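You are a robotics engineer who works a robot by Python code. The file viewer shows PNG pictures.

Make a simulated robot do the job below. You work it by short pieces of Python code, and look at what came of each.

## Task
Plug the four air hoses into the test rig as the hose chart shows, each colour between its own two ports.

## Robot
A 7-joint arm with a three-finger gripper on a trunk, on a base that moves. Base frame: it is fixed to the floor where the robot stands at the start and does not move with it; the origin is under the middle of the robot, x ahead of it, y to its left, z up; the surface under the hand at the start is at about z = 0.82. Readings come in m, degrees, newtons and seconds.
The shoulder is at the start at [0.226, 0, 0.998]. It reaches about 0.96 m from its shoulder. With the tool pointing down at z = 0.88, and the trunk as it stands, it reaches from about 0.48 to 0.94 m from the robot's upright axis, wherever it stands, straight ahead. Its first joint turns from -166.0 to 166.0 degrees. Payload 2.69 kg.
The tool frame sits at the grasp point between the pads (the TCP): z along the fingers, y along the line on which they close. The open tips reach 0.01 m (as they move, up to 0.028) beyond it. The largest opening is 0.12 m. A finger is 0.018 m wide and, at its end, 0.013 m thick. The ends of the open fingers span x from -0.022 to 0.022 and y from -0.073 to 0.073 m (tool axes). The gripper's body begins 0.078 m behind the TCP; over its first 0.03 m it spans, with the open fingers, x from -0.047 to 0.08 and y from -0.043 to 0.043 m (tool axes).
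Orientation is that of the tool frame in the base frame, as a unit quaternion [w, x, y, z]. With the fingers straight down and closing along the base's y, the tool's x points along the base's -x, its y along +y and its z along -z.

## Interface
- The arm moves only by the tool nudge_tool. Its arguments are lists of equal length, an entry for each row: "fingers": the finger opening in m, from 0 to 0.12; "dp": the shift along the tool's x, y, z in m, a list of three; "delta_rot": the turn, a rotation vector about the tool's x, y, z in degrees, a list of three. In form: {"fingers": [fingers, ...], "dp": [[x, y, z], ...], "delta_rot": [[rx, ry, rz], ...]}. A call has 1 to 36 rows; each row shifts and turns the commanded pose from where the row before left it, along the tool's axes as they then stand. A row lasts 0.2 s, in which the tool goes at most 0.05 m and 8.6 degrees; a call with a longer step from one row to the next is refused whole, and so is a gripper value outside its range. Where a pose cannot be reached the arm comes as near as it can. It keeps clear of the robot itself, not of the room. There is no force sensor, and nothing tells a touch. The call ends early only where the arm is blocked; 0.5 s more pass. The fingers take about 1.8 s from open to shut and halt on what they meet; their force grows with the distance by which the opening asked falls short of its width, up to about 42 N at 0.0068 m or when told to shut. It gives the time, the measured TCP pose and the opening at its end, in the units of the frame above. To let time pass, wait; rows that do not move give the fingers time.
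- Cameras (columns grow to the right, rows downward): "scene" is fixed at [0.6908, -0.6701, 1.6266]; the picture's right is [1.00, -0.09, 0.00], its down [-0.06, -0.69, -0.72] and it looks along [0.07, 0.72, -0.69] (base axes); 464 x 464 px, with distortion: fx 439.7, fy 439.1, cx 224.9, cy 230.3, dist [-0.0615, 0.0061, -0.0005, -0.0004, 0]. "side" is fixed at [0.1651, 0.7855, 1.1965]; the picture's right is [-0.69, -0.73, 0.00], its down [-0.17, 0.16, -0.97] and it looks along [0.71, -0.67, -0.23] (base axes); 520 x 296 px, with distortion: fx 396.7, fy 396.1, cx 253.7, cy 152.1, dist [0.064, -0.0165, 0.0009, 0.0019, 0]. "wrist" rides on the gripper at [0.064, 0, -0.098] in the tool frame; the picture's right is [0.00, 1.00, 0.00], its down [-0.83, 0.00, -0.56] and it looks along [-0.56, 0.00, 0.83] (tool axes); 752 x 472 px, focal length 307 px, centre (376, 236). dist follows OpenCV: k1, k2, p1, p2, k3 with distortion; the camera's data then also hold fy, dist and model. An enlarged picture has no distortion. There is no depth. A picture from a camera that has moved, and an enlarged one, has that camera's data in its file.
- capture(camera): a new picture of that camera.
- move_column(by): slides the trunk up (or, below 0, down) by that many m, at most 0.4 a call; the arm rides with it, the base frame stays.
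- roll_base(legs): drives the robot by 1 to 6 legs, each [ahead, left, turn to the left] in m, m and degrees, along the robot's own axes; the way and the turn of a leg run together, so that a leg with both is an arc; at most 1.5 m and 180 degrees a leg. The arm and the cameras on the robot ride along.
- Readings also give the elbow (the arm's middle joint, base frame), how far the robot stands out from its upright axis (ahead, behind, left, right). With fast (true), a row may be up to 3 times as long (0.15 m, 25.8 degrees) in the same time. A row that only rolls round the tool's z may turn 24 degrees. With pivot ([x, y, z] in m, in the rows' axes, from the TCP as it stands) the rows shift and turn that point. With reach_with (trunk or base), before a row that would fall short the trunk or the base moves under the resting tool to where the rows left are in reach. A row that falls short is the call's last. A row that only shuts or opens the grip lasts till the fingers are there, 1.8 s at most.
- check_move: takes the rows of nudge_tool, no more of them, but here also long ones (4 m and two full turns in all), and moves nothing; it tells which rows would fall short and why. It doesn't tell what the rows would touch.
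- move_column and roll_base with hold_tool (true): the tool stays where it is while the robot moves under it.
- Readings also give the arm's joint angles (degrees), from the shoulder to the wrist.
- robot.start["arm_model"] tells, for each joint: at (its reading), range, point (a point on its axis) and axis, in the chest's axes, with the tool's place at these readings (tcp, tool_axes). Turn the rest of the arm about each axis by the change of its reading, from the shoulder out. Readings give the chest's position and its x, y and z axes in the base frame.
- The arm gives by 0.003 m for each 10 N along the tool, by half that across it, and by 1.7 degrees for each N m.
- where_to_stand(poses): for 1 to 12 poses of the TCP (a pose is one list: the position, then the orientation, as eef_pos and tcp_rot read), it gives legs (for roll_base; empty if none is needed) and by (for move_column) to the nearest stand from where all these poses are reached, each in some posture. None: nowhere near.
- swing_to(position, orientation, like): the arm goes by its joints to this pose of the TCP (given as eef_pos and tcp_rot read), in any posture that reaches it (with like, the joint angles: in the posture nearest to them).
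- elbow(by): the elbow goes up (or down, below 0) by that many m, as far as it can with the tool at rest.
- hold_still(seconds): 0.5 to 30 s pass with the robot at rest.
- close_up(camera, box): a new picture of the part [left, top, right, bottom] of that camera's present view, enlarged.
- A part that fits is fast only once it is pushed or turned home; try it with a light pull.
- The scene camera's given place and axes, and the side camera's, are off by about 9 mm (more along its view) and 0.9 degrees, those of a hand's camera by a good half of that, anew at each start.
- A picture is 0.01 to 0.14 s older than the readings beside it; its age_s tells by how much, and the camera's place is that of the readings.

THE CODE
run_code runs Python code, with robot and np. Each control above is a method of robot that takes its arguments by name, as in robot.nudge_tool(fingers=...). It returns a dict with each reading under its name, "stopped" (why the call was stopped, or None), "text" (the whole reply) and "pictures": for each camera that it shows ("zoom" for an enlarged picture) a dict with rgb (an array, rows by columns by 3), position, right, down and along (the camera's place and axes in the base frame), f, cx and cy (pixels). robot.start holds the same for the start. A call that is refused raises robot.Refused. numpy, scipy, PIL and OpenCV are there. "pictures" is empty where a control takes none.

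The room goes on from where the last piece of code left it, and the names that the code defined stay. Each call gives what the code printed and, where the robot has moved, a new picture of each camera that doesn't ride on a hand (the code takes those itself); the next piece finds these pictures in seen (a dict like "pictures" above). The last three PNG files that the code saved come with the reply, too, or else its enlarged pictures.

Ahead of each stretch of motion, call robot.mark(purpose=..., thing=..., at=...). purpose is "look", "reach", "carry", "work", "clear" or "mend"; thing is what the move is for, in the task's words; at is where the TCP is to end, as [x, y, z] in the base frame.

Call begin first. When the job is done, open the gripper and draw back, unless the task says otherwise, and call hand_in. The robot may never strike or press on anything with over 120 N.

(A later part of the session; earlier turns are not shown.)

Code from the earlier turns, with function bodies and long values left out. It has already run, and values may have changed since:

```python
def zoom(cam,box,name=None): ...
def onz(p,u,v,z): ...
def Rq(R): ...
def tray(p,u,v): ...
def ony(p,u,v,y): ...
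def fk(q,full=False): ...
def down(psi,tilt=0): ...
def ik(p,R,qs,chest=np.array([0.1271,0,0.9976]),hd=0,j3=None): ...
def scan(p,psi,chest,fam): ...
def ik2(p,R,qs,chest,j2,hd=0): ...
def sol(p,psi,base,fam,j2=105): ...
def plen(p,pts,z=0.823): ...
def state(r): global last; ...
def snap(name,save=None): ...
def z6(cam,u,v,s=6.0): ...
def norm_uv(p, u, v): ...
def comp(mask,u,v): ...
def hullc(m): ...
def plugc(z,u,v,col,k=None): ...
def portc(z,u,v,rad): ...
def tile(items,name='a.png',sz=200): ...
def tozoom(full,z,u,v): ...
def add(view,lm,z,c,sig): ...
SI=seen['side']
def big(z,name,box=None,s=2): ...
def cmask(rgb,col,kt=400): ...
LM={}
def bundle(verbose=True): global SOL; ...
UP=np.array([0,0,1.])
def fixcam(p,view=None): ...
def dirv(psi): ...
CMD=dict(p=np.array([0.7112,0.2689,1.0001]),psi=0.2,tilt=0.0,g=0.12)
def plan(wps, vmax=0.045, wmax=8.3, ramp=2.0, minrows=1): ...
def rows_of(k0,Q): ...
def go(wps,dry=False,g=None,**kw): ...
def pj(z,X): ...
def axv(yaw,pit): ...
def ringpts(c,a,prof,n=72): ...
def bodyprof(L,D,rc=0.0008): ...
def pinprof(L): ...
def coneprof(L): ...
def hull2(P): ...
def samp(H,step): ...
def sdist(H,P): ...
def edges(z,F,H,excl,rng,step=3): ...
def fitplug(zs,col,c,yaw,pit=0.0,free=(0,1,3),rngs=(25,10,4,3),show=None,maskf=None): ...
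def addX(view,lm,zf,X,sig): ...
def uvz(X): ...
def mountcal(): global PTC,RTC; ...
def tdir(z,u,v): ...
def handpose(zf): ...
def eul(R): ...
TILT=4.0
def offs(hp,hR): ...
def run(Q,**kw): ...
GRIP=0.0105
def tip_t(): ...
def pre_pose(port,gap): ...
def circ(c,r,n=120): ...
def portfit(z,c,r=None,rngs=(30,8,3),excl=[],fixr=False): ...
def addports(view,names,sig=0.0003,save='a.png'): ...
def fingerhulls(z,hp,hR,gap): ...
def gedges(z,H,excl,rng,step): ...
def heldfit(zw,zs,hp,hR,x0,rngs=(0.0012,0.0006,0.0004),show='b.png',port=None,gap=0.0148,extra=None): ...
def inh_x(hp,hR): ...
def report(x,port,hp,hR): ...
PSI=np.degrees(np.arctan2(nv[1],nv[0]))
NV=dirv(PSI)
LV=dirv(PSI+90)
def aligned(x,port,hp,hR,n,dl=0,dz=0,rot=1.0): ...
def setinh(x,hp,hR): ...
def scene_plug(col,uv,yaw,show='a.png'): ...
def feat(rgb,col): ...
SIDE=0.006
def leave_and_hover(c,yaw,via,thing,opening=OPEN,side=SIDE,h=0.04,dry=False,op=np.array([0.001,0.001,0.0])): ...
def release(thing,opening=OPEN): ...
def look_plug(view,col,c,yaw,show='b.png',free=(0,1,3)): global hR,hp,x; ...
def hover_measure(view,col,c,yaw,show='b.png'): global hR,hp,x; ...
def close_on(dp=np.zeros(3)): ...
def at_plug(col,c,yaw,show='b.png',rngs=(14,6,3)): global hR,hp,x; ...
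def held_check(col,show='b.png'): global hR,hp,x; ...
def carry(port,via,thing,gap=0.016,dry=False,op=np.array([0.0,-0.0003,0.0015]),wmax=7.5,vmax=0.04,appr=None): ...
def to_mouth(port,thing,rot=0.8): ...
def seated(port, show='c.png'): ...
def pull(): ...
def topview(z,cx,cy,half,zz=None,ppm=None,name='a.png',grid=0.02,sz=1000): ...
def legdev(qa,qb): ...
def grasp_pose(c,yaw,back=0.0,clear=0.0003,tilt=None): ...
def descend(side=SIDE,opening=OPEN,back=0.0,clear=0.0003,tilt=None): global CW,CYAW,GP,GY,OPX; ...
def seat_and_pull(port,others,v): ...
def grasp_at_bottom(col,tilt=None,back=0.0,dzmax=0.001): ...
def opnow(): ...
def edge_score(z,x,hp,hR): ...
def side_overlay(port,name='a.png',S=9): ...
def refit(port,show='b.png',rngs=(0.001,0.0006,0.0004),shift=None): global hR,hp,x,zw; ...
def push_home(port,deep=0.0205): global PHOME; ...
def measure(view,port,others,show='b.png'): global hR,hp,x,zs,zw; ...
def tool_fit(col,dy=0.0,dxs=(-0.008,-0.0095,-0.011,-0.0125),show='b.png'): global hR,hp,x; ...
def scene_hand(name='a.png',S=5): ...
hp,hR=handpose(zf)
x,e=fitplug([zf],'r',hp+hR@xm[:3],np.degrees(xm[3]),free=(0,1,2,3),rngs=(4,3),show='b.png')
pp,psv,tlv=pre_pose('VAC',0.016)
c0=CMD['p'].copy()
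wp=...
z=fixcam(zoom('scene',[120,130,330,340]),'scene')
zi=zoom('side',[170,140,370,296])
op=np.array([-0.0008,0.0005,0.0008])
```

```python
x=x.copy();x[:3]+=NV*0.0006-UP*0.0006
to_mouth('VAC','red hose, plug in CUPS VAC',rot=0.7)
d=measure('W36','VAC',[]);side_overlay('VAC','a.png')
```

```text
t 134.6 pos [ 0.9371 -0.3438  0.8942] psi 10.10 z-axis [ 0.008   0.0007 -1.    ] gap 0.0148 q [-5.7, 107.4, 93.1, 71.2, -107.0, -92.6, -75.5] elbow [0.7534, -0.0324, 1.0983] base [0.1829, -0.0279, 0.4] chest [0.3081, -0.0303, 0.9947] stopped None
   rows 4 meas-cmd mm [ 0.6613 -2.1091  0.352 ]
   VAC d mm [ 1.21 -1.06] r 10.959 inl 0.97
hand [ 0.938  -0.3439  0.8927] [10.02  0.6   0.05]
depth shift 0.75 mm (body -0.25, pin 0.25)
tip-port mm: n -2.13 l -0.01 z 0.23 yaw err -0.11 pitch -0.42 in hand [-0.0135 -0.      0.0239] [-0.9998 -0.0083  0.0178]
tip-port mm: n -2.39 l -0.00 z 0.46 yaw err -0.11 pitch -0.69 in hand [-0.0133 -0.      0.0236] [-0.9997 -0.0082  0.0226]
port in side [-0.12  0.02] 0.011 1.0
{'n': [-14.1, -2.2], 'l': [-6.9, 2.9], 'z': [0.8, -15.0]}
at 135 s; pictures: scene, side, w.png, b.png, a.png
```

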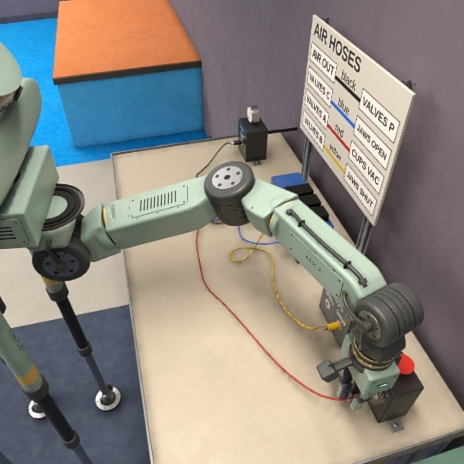

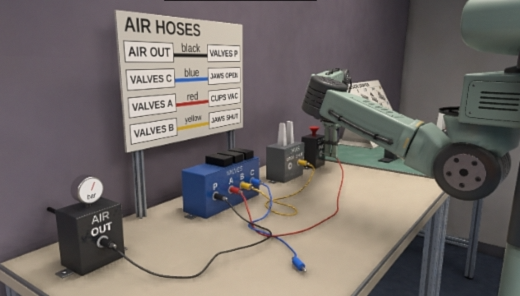

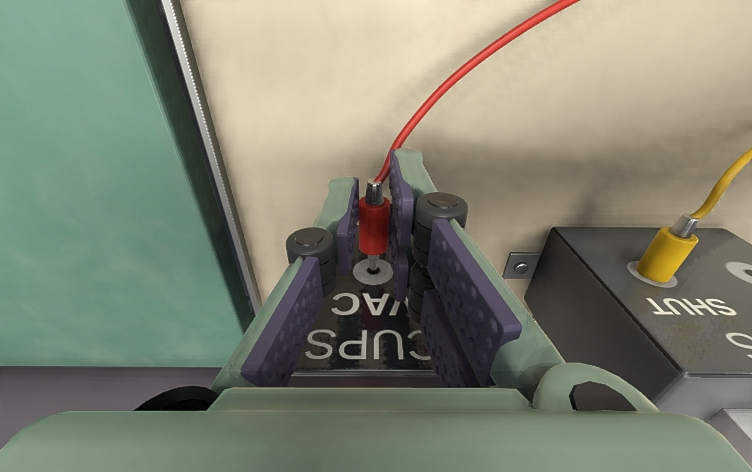

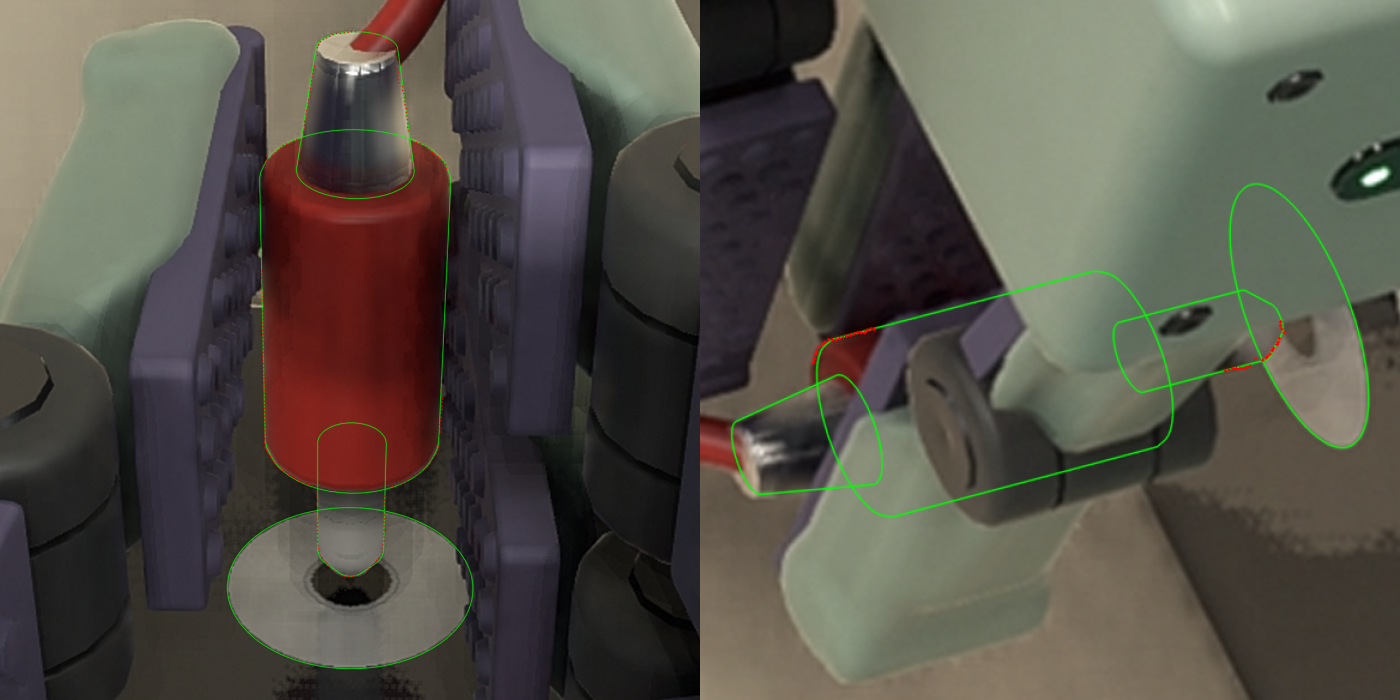

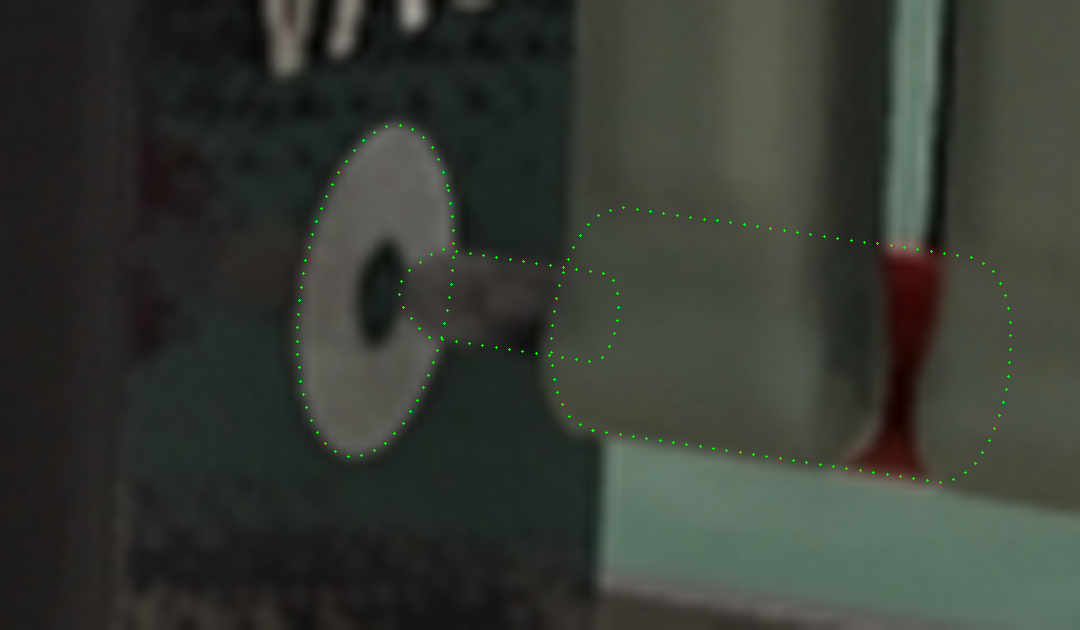

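```python
x=x.copy();x[:3]+=NV*0.0001-UP*0.0001
seat_and_pull('VAC',[],'W37');side_overlay('VAC','c.png')
```

```text
t 135.5 pos [ 0.9439 -0.3409  0.8925] psi 10.33 z-axis [ 0.0038  0.0024 -1.    ] gap 0.0148 q [-4.9, 107.0, 93.2, 68.8, -106.8, -93.3, -74.1] elbow [0.7557, -0.0346, 1.0991] base [0.1828, -0.0279, 0.4] chest [0.3078, -0.0303, 0.9947] stopped None
   rows 3 meas-cmd mm [-2.186  -0.8505 -0.9848]
lag at 7.5 mm: 2.6
t 136.3 pos [ 0.9523 -0.3407  0.8947] psi 10.10 z-axis [-0.0063  0.0035 -1.    ] gap 0.0148 q [-3.9, 107.1, 94.4, 65.7, -107.7, -93.5, -71.7] elbow [0.7535, -0.0425, 1.0999] base [0.1828, -0.0279, 0.4] chest [0.3077, -0.0309, 0.9947] stopped None
   rows 3 meas-cmd mm [-6.602  -2.8301  1.2152]
lag at end: 7.3
   VAC d mm [ 0.18 -1.1 ] r 11.000 inl 0.96
hand [ 0.9539 -0.3412  0.8939] [10.03 -0.32  0.27]
depth shift 1.25 mm (body 1.25, pin 0.00)
tip-port mm: n 13.41 l 0.17 z -0.75 yaw err 0.16 pitch -4.60 in hand [-0.0131 -0.      0.0233] [-0.9972 -0.0042  0.0746]
tip-port mm: n 13.59 l 0.33 z 0.07 yaw err 0.55 pitch -2.05 in hand [-0.0132 -0.      0.0237] [-0.9995  0.0029  0.0301]
t 137.1 pos [ 0.9521 -0.3407  0.8936] psi 10.10 z-axis [ 0.0123 -0.0029 -0.9999] gap 0.0148 q [-4.8, 107.4, 94.0, 67.8, -106.9, -92.5, -72.8] elbow [0.7542, -0.0368, 1.0993] base [0.1832, -0.0279, 0.4] chest [0.3091, -0.0301, 0.995] stopped None
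   rows 2 meas-cmd mm [ 1.7748 -1.3715  0.1152]
   VAC d mm [-0.42 -0.9 ] r 11.000 inl 0.96
hand [ 0.9544 -0.3409  0.8919] [ 9.94  0.79 -0.12]
depth shift 0.50 mm (body -1.00, pin 4.00)
tip-port mm: n 14.17 l 0.12 z -1.37 yaw err -0.01 pitch -3.26 in hand [-0.0132 -0.      0.0234] [-0.9975 -0.0052  0.0707]
tip-port mm: n 14.17 l 0.19 z -1.09 yaw err 0.15 pitch -2.51 in hand [-0.0131 -0.0001  0.0235] [-0.9983 -0.0024  0.0577]
after pull n = 14.17
port in side [-0.22 -0.02] 0.0111 0.967741935483871
{'n': [-13.9, -2.2], 'l': [-7.0, 2.9], 'z': [0.7, -14.9]}
at 137 s; pictures: scene, side, w.png, b.png, c.png
```

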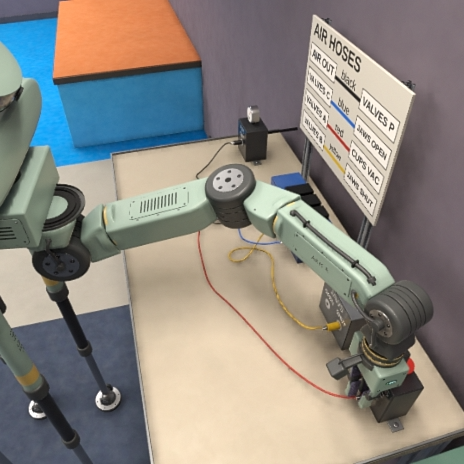

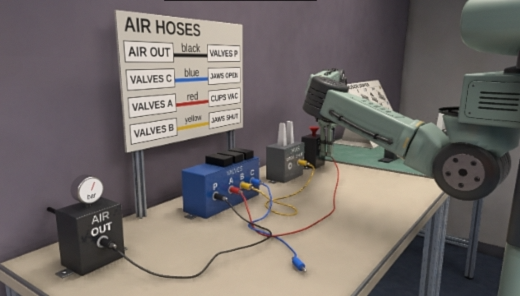

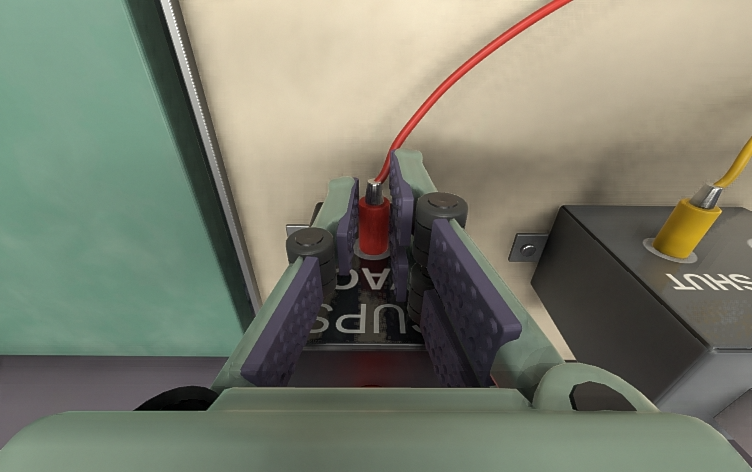

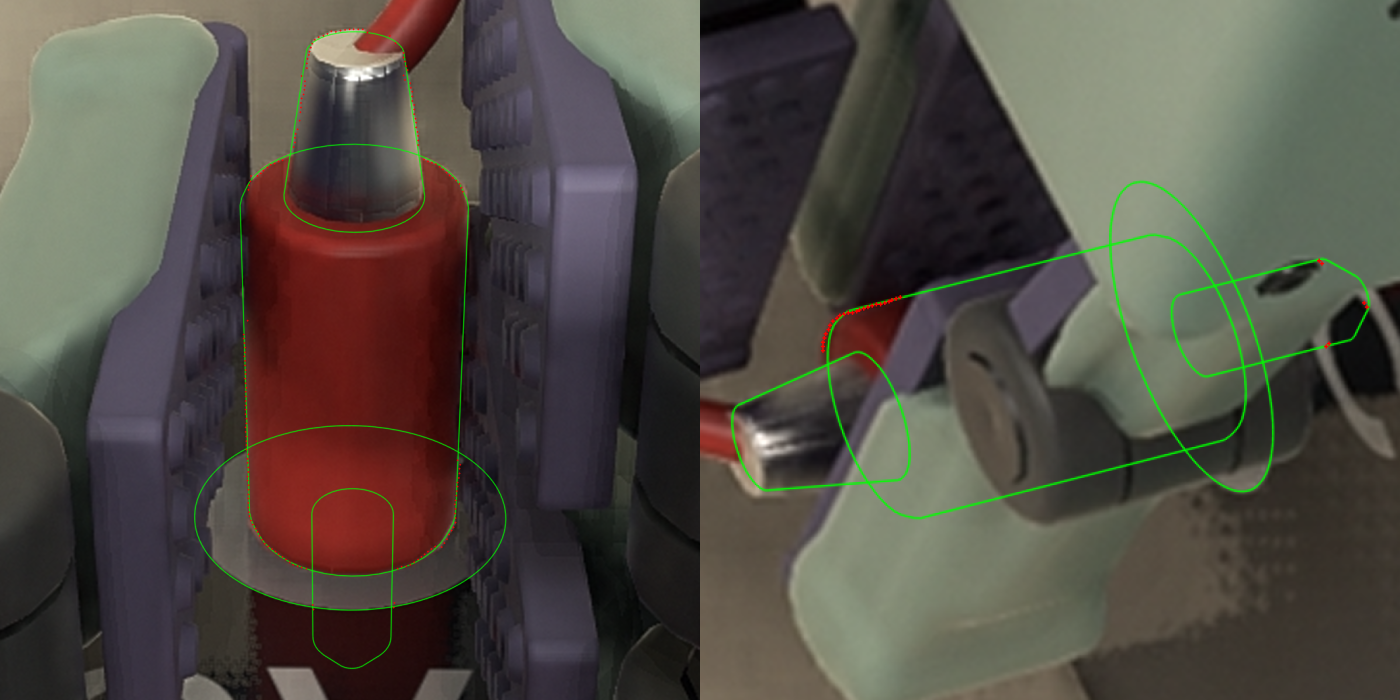

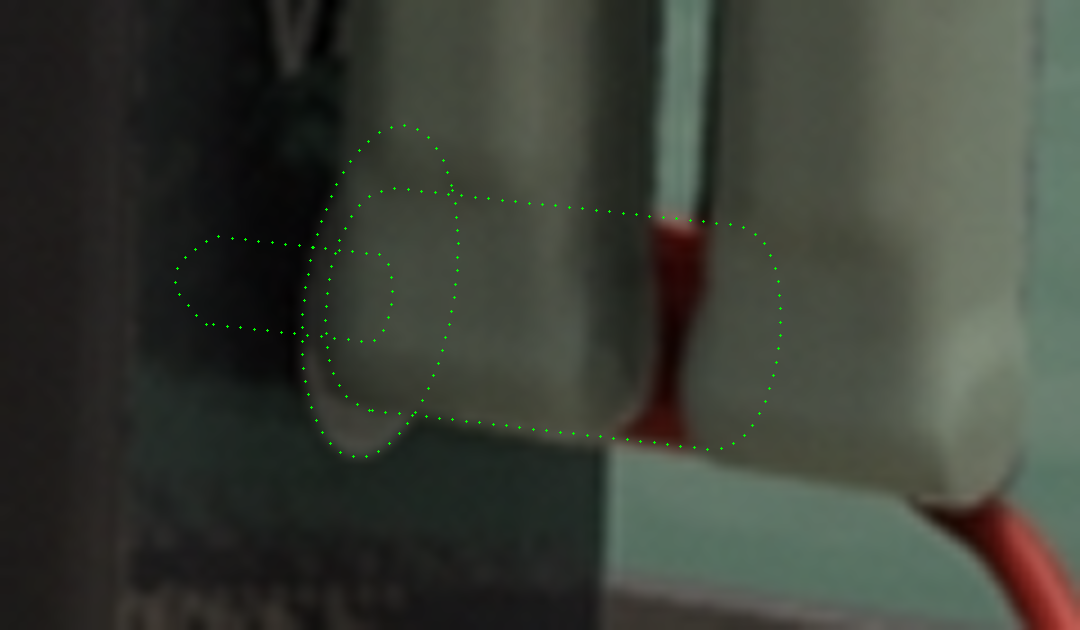

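```python
COL='b'
z=z6('side',298,262);zf=fixcam(z,'side');c0=onz(zf,*tozoom(SI,z,298,263),SOL['zp']);print(c0)
best=None
for y0 in (150,160,170,180):
    xx,e=fitplug([zf],'b',c0,y0,rngs=(60,30,12,6),show='a.png');print(xx[:3],np.degrees(xx[3]))
zi=zoom('side',[170,140,370,296]);big(zi,'c.png',s=2)
zi2=fixcam(zoom('side',[200,180,370,290]),'side');topview(zi2,0.70,0.16,0.2,zz=0.822,name='b.png',grid=0.04);
print(robot.start['arm_model'])
```

```text
[0.5883 0.2543 0.8259]
[0.5854 0.2562 0.8259] 157.7076992735406
[0.5854 0.2562 0.8259] 157.7127234992306
[0.5854 0.2562 0.8259] 157.69941099658473
[0.5854 0.2562 0.8259] 157.69561621200276
{'at': [-69.21, 109.27, 60.86, 119.93, 58.0, 103.51, 120.34], 'range': [[-164.0, 164.0], [-66.0, 124.0], [-147.0, 147.0], [2.0, 147.0], [-164.0, 164.0], [-115.0, 115.0], [-172.0, 172.0]], 'point': [[0.1, 0.0, 0.1], [0.1, 0.0, 0.0], [0.1362, 0.0953, 0.0356], [0.2474, 0.3015, 0.135], [0.3276, 0.2237, 0.1801], [0.4478, 0.0182, 0.2374], [0.4478, 0.0182, 0.1674]], 'axis': [[0.0, 0.0, -1.0], [0.9349, -0.355, 0.0], [0.3351, 0.8825, 0.33], [0.5576, 0.0965, -0.8245], [0.491, -0.8392, 0.2338], [0.8631, 0.505, 0.0001], [0.0002, -0.0001, -1.0]], 'slides': [False, False, False, False, False, False, False], 'tcp': [0.4479, 0.0182, 0.002], 'tool_axes': [[-1.0, 0.0001, -0.0002], [0.0001, 1.0, -0.0001], [0.0002, -0.0001, -1.0]]}
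at 137 s; pictures: a.png, c.png, b.png
```

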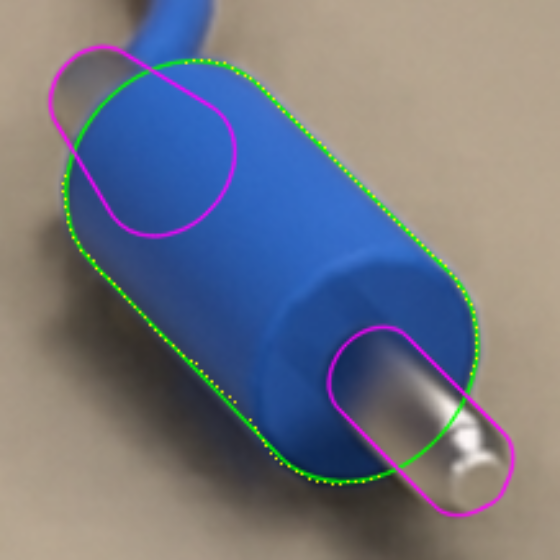

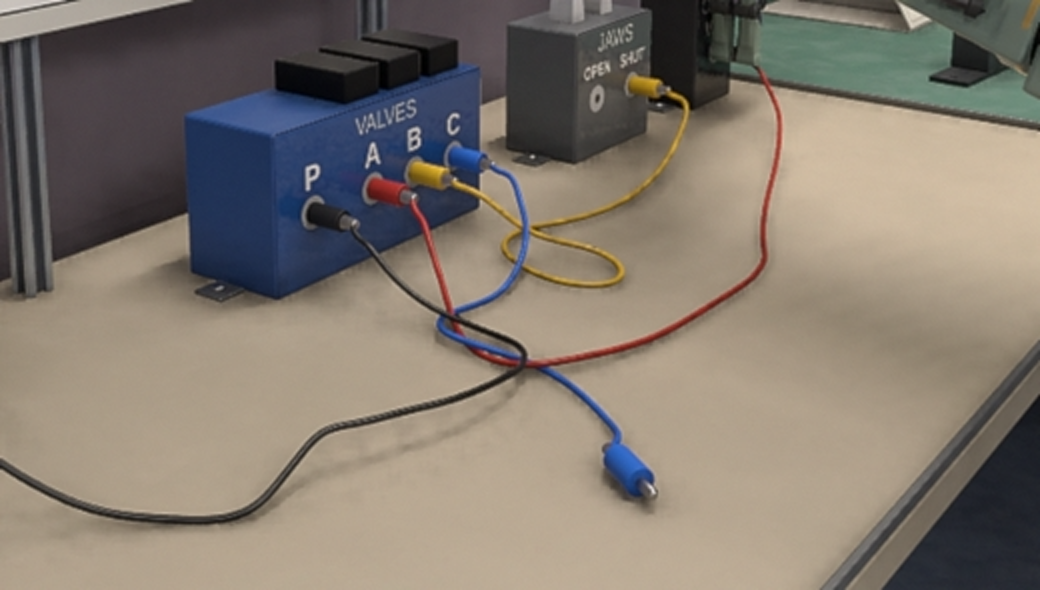

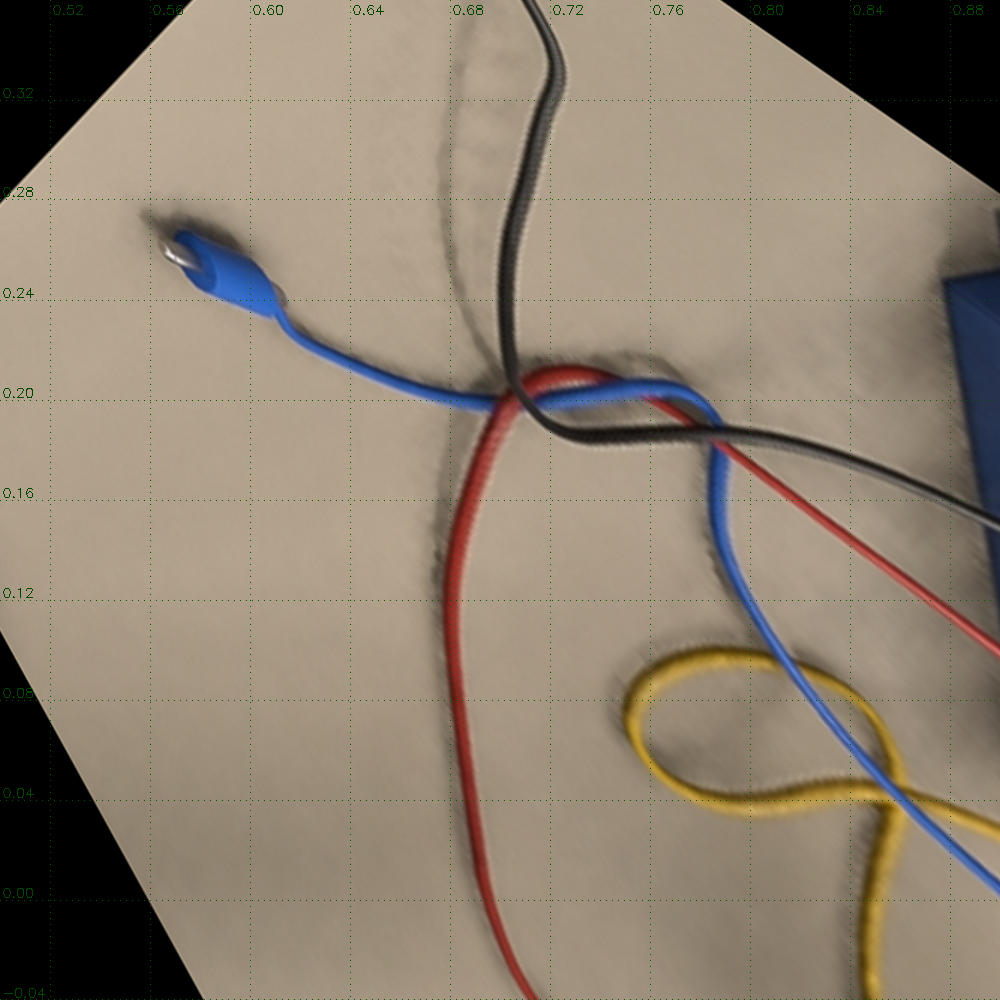

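```python
c=xx[:3].copy();c[2]=SOL['zp'];yaw=np.degrees(xx[3])-360
gp=grasp_pose(c,yaw,0,0.0008);print(gp,yaw)
b0=np.array([0.1829,-0.0279])
popen=LM['OPEN']-NV*0.024+UP*0.024
for dl in (0,0.08,0.12,0.16,0.2):
  for dn in (0,-0.04):
    b=b0+LV[:2]*dl+NV[:2]*dn
    print(dl,dn,np.round(b,3),'b2',[sol(gp,yaw,b,'B',j2) for j2 in(90,100)],'OPEN',sol(popen,PSI,b,'B',105))
print(last['text'])
```

```text
[0.5955 0.252  0.8498] -202.30438378799724
0 0 [ 0.183 -0.028] b2 [(array([-123,   90,   74,  134, -101, -101,  190]), np.float64(0.0)), (array([-125,  100,   78,  134, -105,  -91,  192]), np.float64(0.0))] OPEN (array([ -37,  105,   85,   95, -105,  -94,  -69]), np.float64(0.0))
0 -0.04 [ 0.143 -0.035] b2 [(array([-116,   90,   75,  129, -100, -102,  188]), np.float64(0.0)), (array([-118,  100,   80,  129, -104,  -92,  190]), np.float64(0.0))] OPEN (array([ -34,  105,   87,   86, -105,  -94,  -63]), np.float64(0.0))
0.08 0 [0.169 0.051] b2 [(array([-116,   90,   72,  143, -105, -101,  174]), np.float64(0.0)), (array([-119,  100,   75,  143, -108,  -91,  177]), np.float64(0.0))] OPEN (array([ -25,  105,   87,   87, -105,  -94,  -72]), np.float64(0.0))
0.08 -0.04 [0.13  0.044] b2 [(array([-109,   90,   73,  137, -102, -101,  173]), np.float64(0.0)), (array([-112,  100,   77,  137, -106,  -91,  175]), np.float64(0.0))] OPEN (array([ -22,  105,   89,   77, -104,  -94,  -66]), np.float64(0.0))
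0.12 0 [0.163 0.09 ] b2 [(array([-110,   90,   71,  146, -106, -101,  165]), np.float64(0.0)), (array([-114,  100,   74,  146, -109,  -91,  168]), np.float64(0.0))] OPEN (array([ -19,  105,   88,   81, -105,  -94,  -73]), np.float64(0.0))
0.12 -0.04 [0.123 0.084] b2 [(array([-104,   90,   73,  140, -104, -101,  164]), np.float64(0.0)), (array([-107,  100,   76,  140, -107,  -91,  167]), np.float64(0.0))] OPEN (array([ -16,  105,   90,   72, -104,  -95,  -66]), np.float64(0.0))
0.16 0 [0.156 0.13 ] b2 [(array([-102,   90,   70,  147, -108, -101,  156]), np.float64(9.7)), (array([-106,  100,   73,  147, -111,  -91,  159]), np.float64(9.7))] OPEN (array([ -12,  105,   89,   75, -104,  -94,  -73]), np.float64(0.0))
0.16 -0.04 [0.117 0.123] b2 [(array([ -98,   90,   72,  143, -105, -101,  156]), np.float64(0.0)), (array([-101,  100,   75,  143, -108,  -91,  159]), np.float64(0.0))] OPEN (array([  -9,  105,   92,   65, -104,  -95,  -66]), np.float64(0.0))
0.2 0 [0.149 0.169] b2 [(array([ -93,   90,   69,  147, -110, -102,  146]), np.float64(17.9)), (array([ -97,  100,   72,  147, -112,  -92,  150]), np.float64(17.9))] OPEN (array([  -5,  105,   91,   67, -104,  -95,  -72]), np.float64(0.0))
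0.2 -0.04 [0.11  0.163] b2 [(array([ -90,   90,   71,  144, -105, -101,  147]), np.float64(0.0)), (array([ -93,  100,   74,  144, -108,  -91,  150]), np.float64(0.0))] OPEN (array([  -1,  105,   94,   56, -105,  -95,  -64]), np.float64(0.0))
t: 137.1
eef_pos: [0.9521, -0.3407, 0.8936]
tcp_rot: [0.006, -0.088, 0.996, -0.002]
finger_gap: 0.0148
joint angles: [-4.8, 107.4, 94.0, 67.8, -106.9, -92.5, -72.8]
elbow: [0.7542, -0.0368, 1.0993]
joints allow a turn about the tool's z of: [240.0, -100.0]
trunk travel left (down, up): [-0.573, 0.041]
robot x, y, heading: [0.1832, -0.0279, 0.4]
stands out: [0.817, 0.306, 0.306, 0.36]
chest position: [0.3091, -0.0301, 0.995]
chest axes: [[1.0, 0.0019, -0.0005], [-0.0019, 1.0, 0.0002], [0.0005, -0.0002, 1.0]]
at 137 s; pictures: none, as the robot has not moved
```

```python
DB=np.r_[LV[:2]*0.135-NV[:2]*0.035,0];print(DB)
c0=CMD['p'].copy();hv=gp+np.array([0,0,0.001])+dirv(yaw+90)*SIDE+UP*0.042
wp=[(c0+UP*0.03-NV*0.008,CMD['psi'],0.04),(c0+UP*0.06-NV*0.045,CMD['psi']-10,0.04),(np.array([0.78,-0.19,0.955]),-75,0.04),(np.array([0.69,0.0,0.93]),-150,0.04),(hv-DB,yaw,0.04,TILT)]
Q=go(wp,dry=True,g=0.04);print(np.round(Q[::3],3))
```

```text
[-0.0571  0.1272  0.    ]
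29 rows every row is in reach
[[   0.949   -0.34     0.904   10.103    0.04     0.711]
 [   0.888   -0.344    0.954   -7.2      0.04     0.711]
 [   0.842   -0.304    0.955  -31.603    0.04     0.711]
 [   0.806   -0.239    0.955  -56.007    0.04     0.711]
 [   0.772   -0.177    0.955  -80.41     0.04     0.711]
 [   0.74    -0.116    0.95  -104.813    0.04     0.711]
 [   0.711   -0.052    0.94  -129.217    0.04     0.711]
 [   0.687    0.009    0.928 -153.62     0.04     0.735]
 [   0.667    0.065    0.913 -177.991    0.04     1.91 ]
 [   0.651    0.115    0.895 -200.279    0.04     3.819]]
at 137 s; pictures: scene, side
```

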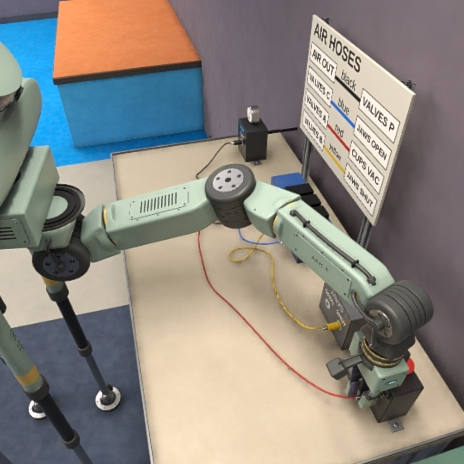

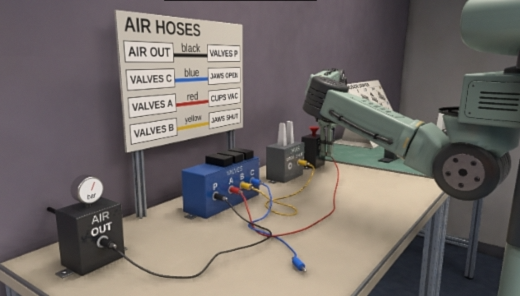

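```python
release('red hose, plug in CUPS VAC',opening=0.032)
robot.mark(purpose='reach',thing='blue hose, second plug',at=gp.tolist())
r=go(wp,g=0.04)
print(r['text'])
c2,y2=None,None
seated('VAC','c.png');
z=fixcam(zoom('scene',[120,130,330,340]),'scene');topview(z,0.72,0.16,0.24,zz=0.822,name='b.png',grid=0.04);
```

```text
t 137.9 pos [ 0.9505 -0.3405  0.8955] psi 10.10 z-axis [ 0.0123 -0.0029 -0.9999] gap 0.0316 q [-4.9, 107.5, 93.9, 68.2, -107.0, -92.5, -73.1] elbow [0.7581, -0.0344, 1.1039] base [0.1829, -0.0279, 0.4] chest [0.3088, -0.0303, 0.9947] stopped None
   rows 1 meas-cmd mm [ 0.1748 -1.1715  2.0152]
t 144.2 pos [0.6511 0.1191 0.8942] psi 157.84 z-axis [-0.0687  0.0236 -0.9974] gap 0.0396 q [-99.4, 97.9, 66.6, 137.9, -114.5, -103.0, 160.0] elbow [0.3805, 0.3244, 1.0596] base [0.1829, -0.0279, 0.4] chest [0.3097, -0.0301, 0.9946] stopped None
   rows 29 meas-cmd mm [ 0.7864 -0.1751  1.4323]
t: 144.2
eef_pos: [0.6511, 0.1191, 0.8942]
tcp_rot: [-0.005, 0.981, -0.192, -0.036]
finger_gap: 0.0396
joint angles: [-99.4, 97.9, 66.6, 137.9, -114.5, -103.0, 160.0]
elbow: [0.3805, 0.3244, 1.0596]
joints allow a turn about the tool's z of: [10.0, -70.0]
trunk travel left (down, up): [-0.573, 0.041]
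robot x, y, heading: [0.1829, -0.0279, 0.4]
stands out: [0.561, 0.306, 0.429, 0.306]
chest position: [0.3097, -0.0301, 0.9946]
chest axes: [[1.0, 0.0017, 0.0], [-0.0017, 1.0, 0.0001], [0.0, -0.0001, 1.0]]
at 144 s; pictures: scene, side, c.png, b.png
```

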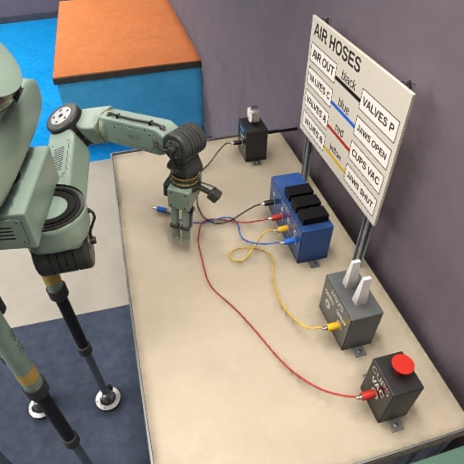

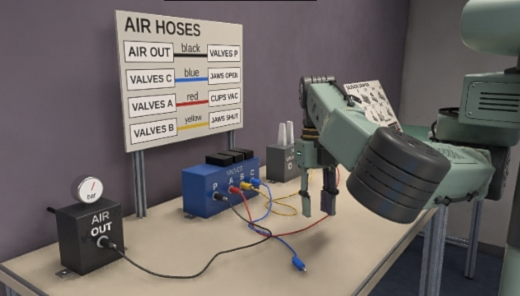

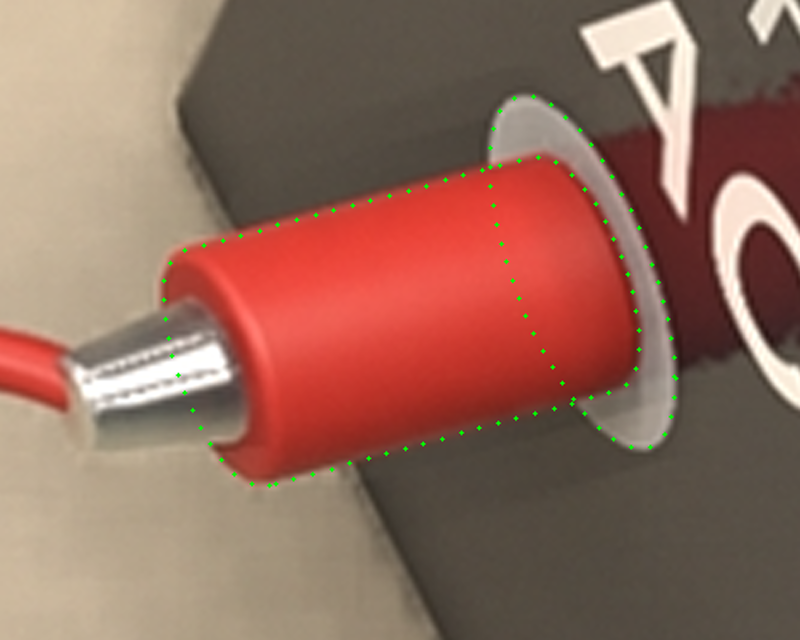

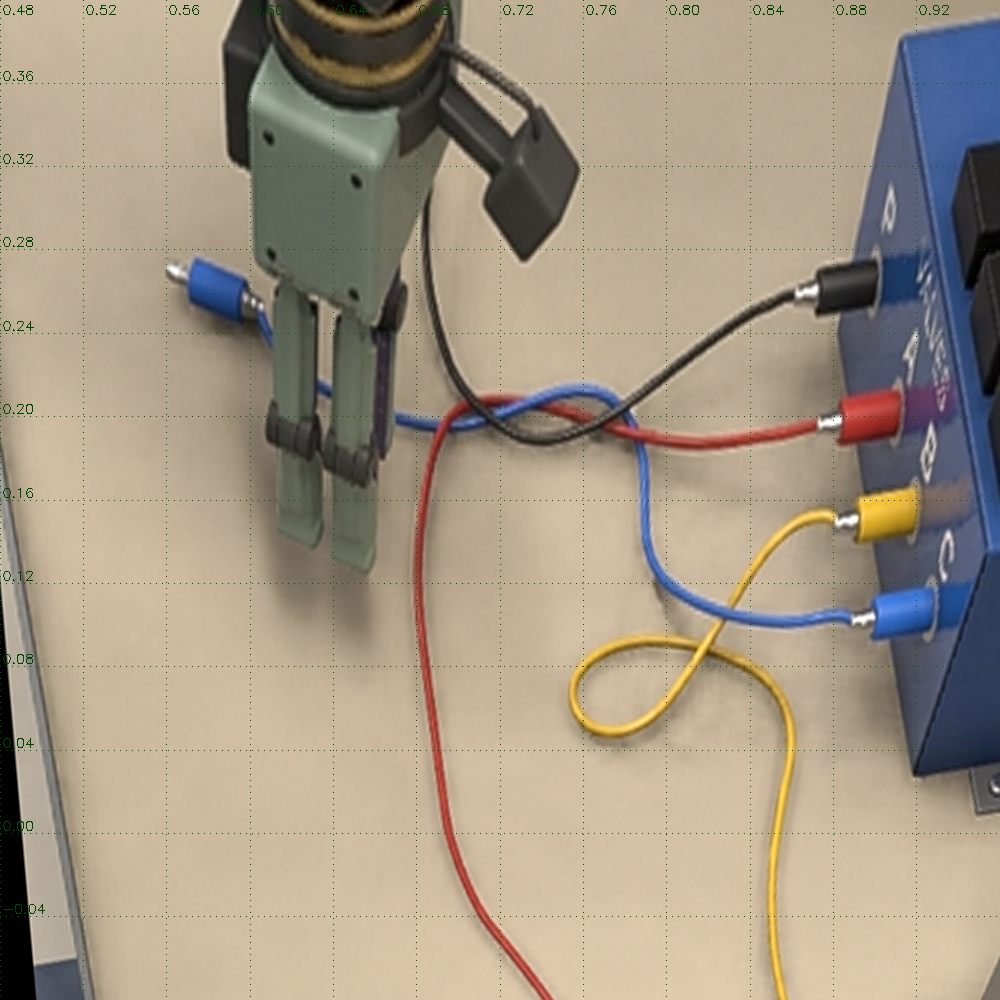

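```python
c2,y2=scene_plug('b',(160,209),157.7,show='a.png')
c=(c+c2)/2;c[2]=SOL['zp'];yaw=(yaw+y2-360)/2;gp=grasp_pose(c,yaw,0,0.0008)
hv=gp+dirv(yaw+90)*SIDE;D_=hv-np.array(last['eef_pos']);h_=np.radians(last['robot x, y, heading'][2])
leg=[float(D_[0]*np.cos(h_)+D_[1]*np.sin(h_)),float(-D_[0]*np.sin(h_)+D_[1]*np.cos(h_)),0.0];print(leg)
e0=np.array(last['eef_pos'])-CMD['p'];ps0=157.84
r=robot.roll_base(legs=[leg]);p_,R_=state(r);print(r['stopped'])
ps1=np.degrees(np.arctan2(-R_[1,0],-R_[0,0]))
CMD['p']=np.r_[p_[:2]-e0[:2]*0.5,CMD['p'][2]];CMD['psi']+=(ps1-ps0+180)%360-180;print(CMD)
hover_measure('W38','b',c,yaw)
```

```text
b [0.5855 0.256  0.8259] 157.29745241631667
[-0.05704435566301951, 0.12767008707826202, 0.0]
t 145.9 pos [0.5937 0.2429 0.8946] psi 157.74 z-axis [-0.0663  0.0253 -0.9975] gap 0.0396 q [-99.5, 97.9, 66.6, 138.0, -114.5, -103.0, 159.8] elbow [0.3276, 0.4518, 1.0594] base [0.1246, 0.1004, -0.2] chest [0.2521, 0.0964, 0.9937] stopped None
None
{'p': array([0.5933, 0.243 , 0.8928]), 'psi': np.float64(-202.40814756578894), 'tilt': np.float64(3.999999999999999), 'g': np.float64(0.04)}
z est [0.8946 0.8941 0.8932] size says dz 1.7 spread [0. 0.]
plug [0.5851 0.2564 0.8259] yaw -203.00 vs expected [-0.3247  0.2879  0.    ] in tool [-0.0086 -0.009   0.0688] hand [0.5942 0.243  0.894 ] [157.58   4.06   0.1 ]
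at 146 s; pictures: scene, side, a.png, w.png, b.png
```

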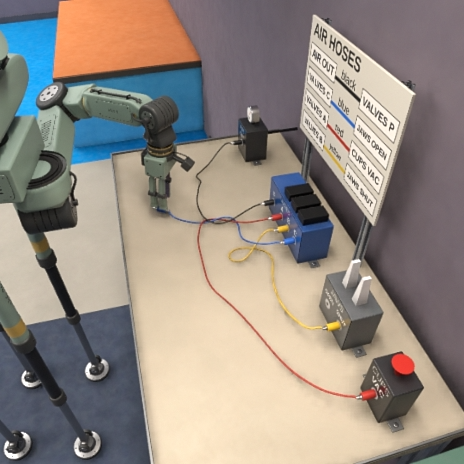

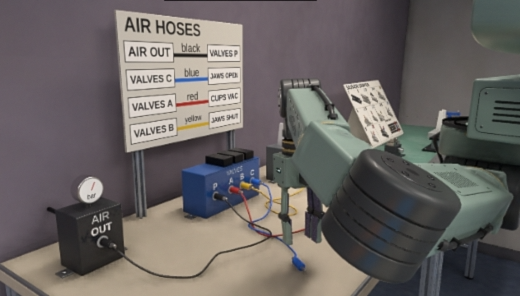

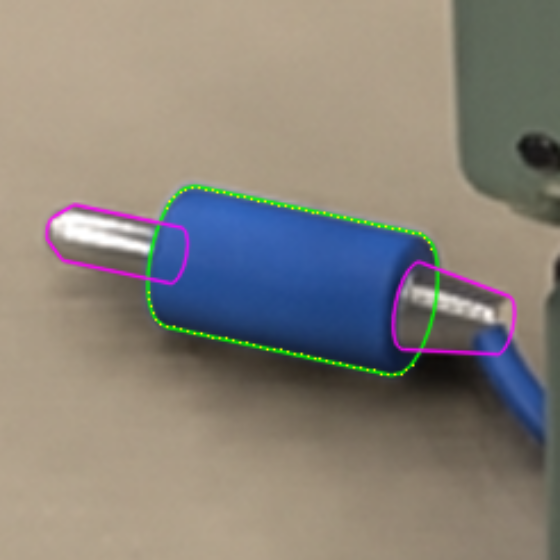

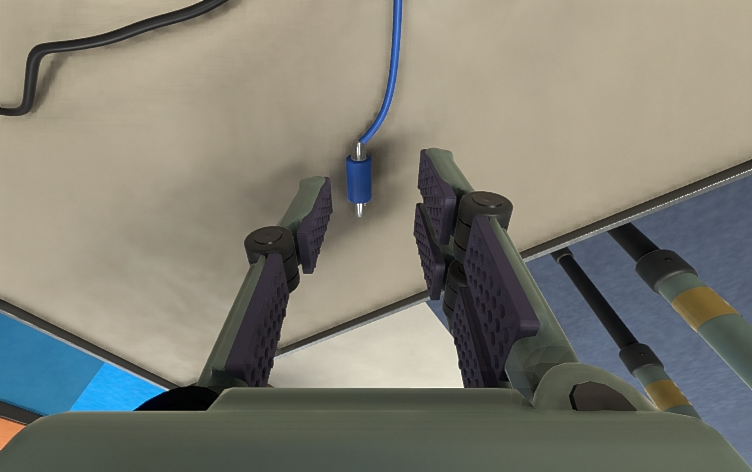

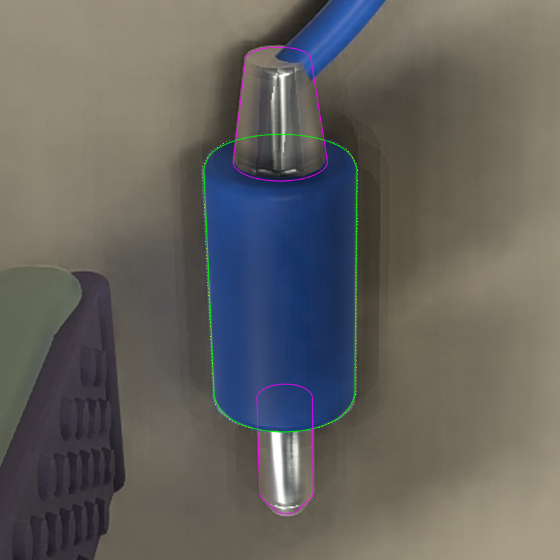

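```python
descend(side=0.006,opening=0.04,back=0.0005,clear=0.0005)
tool_fit('b',dy=-0.006,dxs=(-0.008,-0.0095,-0.011,-0.0125))
```

```text
wanted in tool [-0.0097 -0.      0.0243]
t 147.3 pos [0.5935 0.2471 0.8505] psi 157.26 z-axis [-0.0662  0.0255 -0.9975] gap 0.0396 q [-100.2, 94.6, 73.3, 140.5, -107.4, -100.8, 160.6] elbow [0.3252, 0.4526, 1.0304] base [0.1244, 0.1008, -0.2] chest [0.2513, 0.0966, 0.9926] stopped None
   rows 5 meas-cmd mm [1.1623 0.695  2.2294]
[[-8.9, -5.3, 23.0], [-8.9, -5.3, 23.0], [-8.9, -5.3, 23.0], [-8.9, -5.3, 23.0]]
[-0.0089 -0.0053  0.023 ] [0.5857 0.2552 0.8275] -202.91246073130395 [157.03   4.12   0.16]
at 147 s; pictures: scene, side, b.png
```

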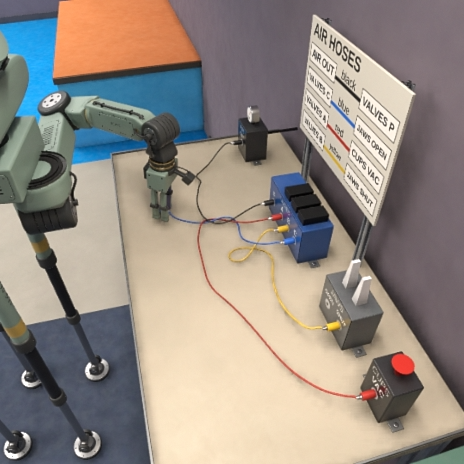

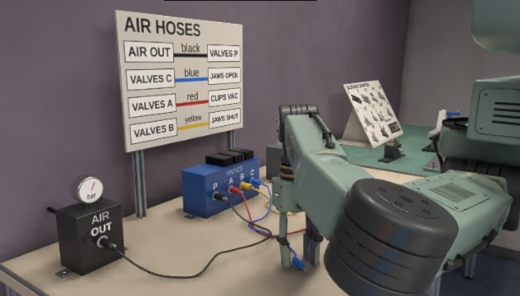

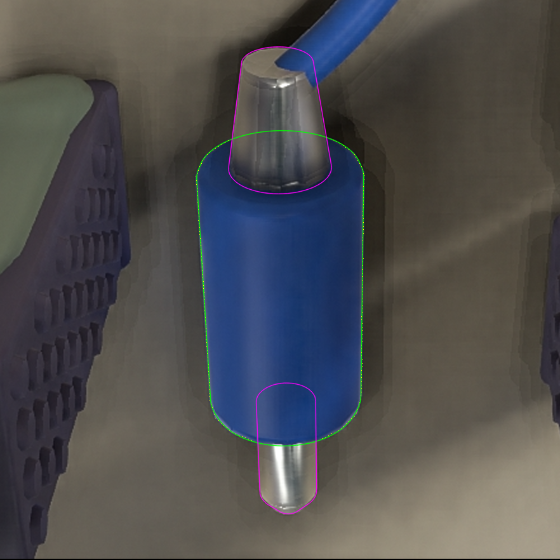

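```python
e=hR@np.array([0.0010,-0.0053,0.0]);e[2]=0.0005
GP=CMD['p'].copy();close_on(e);held_check('b');scene_hand('c.png')
```

```text
t 148.1 pos [0.5964 0.2527 0.8512] psi 157.26 z-axis [-0.0666  0.0236 -0.9975] gap 0.0153 q [-100.3, 94.4, 73.3, 139.6, -107.2, -101.1, 161.5] elbow [0.3221, 0.4591, 1.0299] base [0.1244, 0.1008, -0.2] chest [0.2513, 0.0966, 0.9926] stopped None
   rows 2 meas-cmd mm [1.077  1.8038 2.4294]
[[-9.6, -0.1, 24.0], [-9.6, -0.1, 24.0], [-9.6, -0.1, 24.0], [-9.6, -0.1, 24.0], [-12.8, -0.1, 23.7]]
{'c': array([-0.0096, -0.0001,  0.024 ]), 'a': array([-0.9975, -0.0039,  0.0713])} hand [0.5973 0.251  0.8512] [157.04   4.09   0.28]
at 148 s; pictures: scene, side, a.png, b.png, c.png
```

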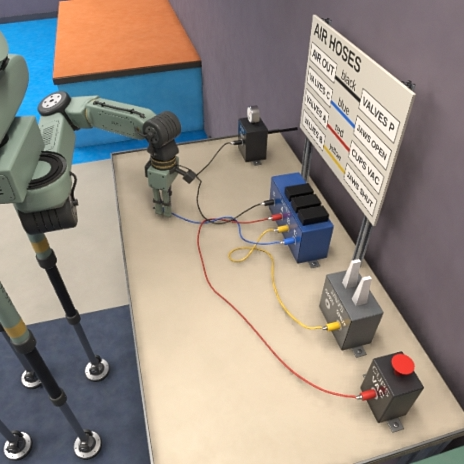

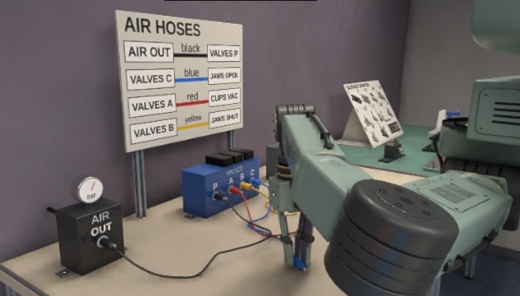

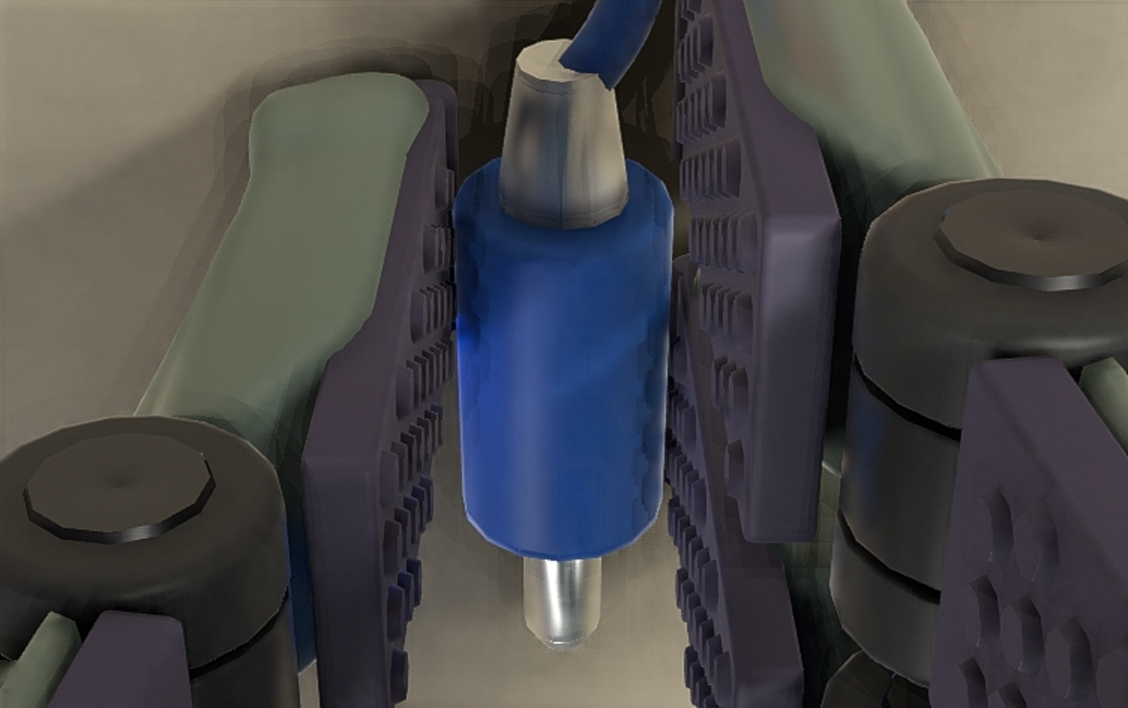

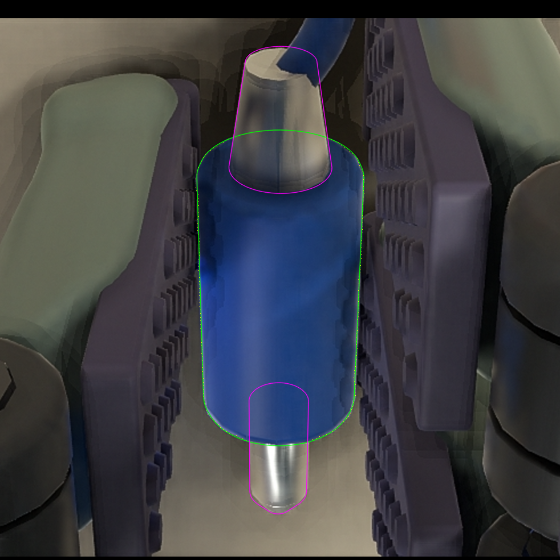

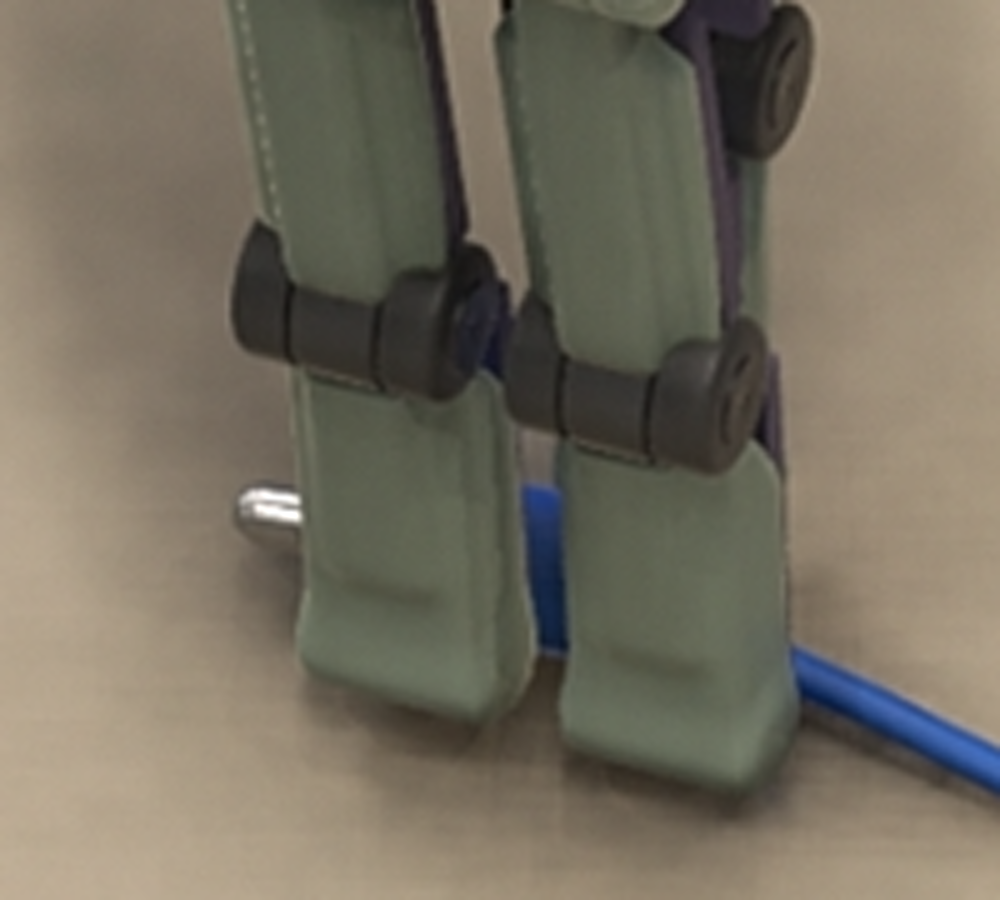

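```python
pp,psv,tlv=pre_pose('OPEN',0.016);print(pp,psv,tlv)
c0=CMD['p'].copy()
wp=[(c0+[0.002,-0.006,0.024],CMD['psi']+4,GRIP),(np.array([0.622,0.155,0.888]),-155,GRIP),(np.array([0.675,0.05,0.903]),-100,GRIP),(np.array([0.765,-0.06,0.908]),-48,GRIP)]
Q=go(wp+[(pp-NV*0.04+UP*0.012,psv-8,GRIP),(pp,psv,GRIP,tlv),(pp+NV*0.037,psv,GRIP,tlv)],dry=True,g=GRIP,vmax=0.04,wmax=8.3)
robot.mark(purpose='carry',thing='blue hose, plug for JAWS OPEN',at=pp.tolist())
go(wp,g=GRIP,vmax=0.03,wmax=7.5)
z=fixcam(zoom('scene',[150,160,360,370]),'scene');topview(z,0.76,0.06,0.22,zz=0.822,name='b.png',grid=0.04);
zi=zoom('side',[190,140,350,260]);big(zi,'c.png',s=2);snap('tmp');
```

```text
[ 0.8921 -0.1404  0.8914] 9.877803139855745 4.086243923312798
29 rows every row is in reach
t 153.1 pos [ 0.7659 -0.0574  0.9098] psi -47.93 z-axis [ 0.0438 -0.0589 -0.9973] gap 0.0153 q [-41.1, 108.2, 78.4, 113.5, -109.8, -89.0, -26.9] elbow [0.6324, 0.2938, 1.1132] base [0.1244, 0.1008, -0.2] chest [0.2505, 0.0965, 0.9944] stopped None
   rows 23 meas-cmd mm [0.9 2.6 1.8]
at 153 s; pictures: scene, side, b.png, c.png, w.png
```

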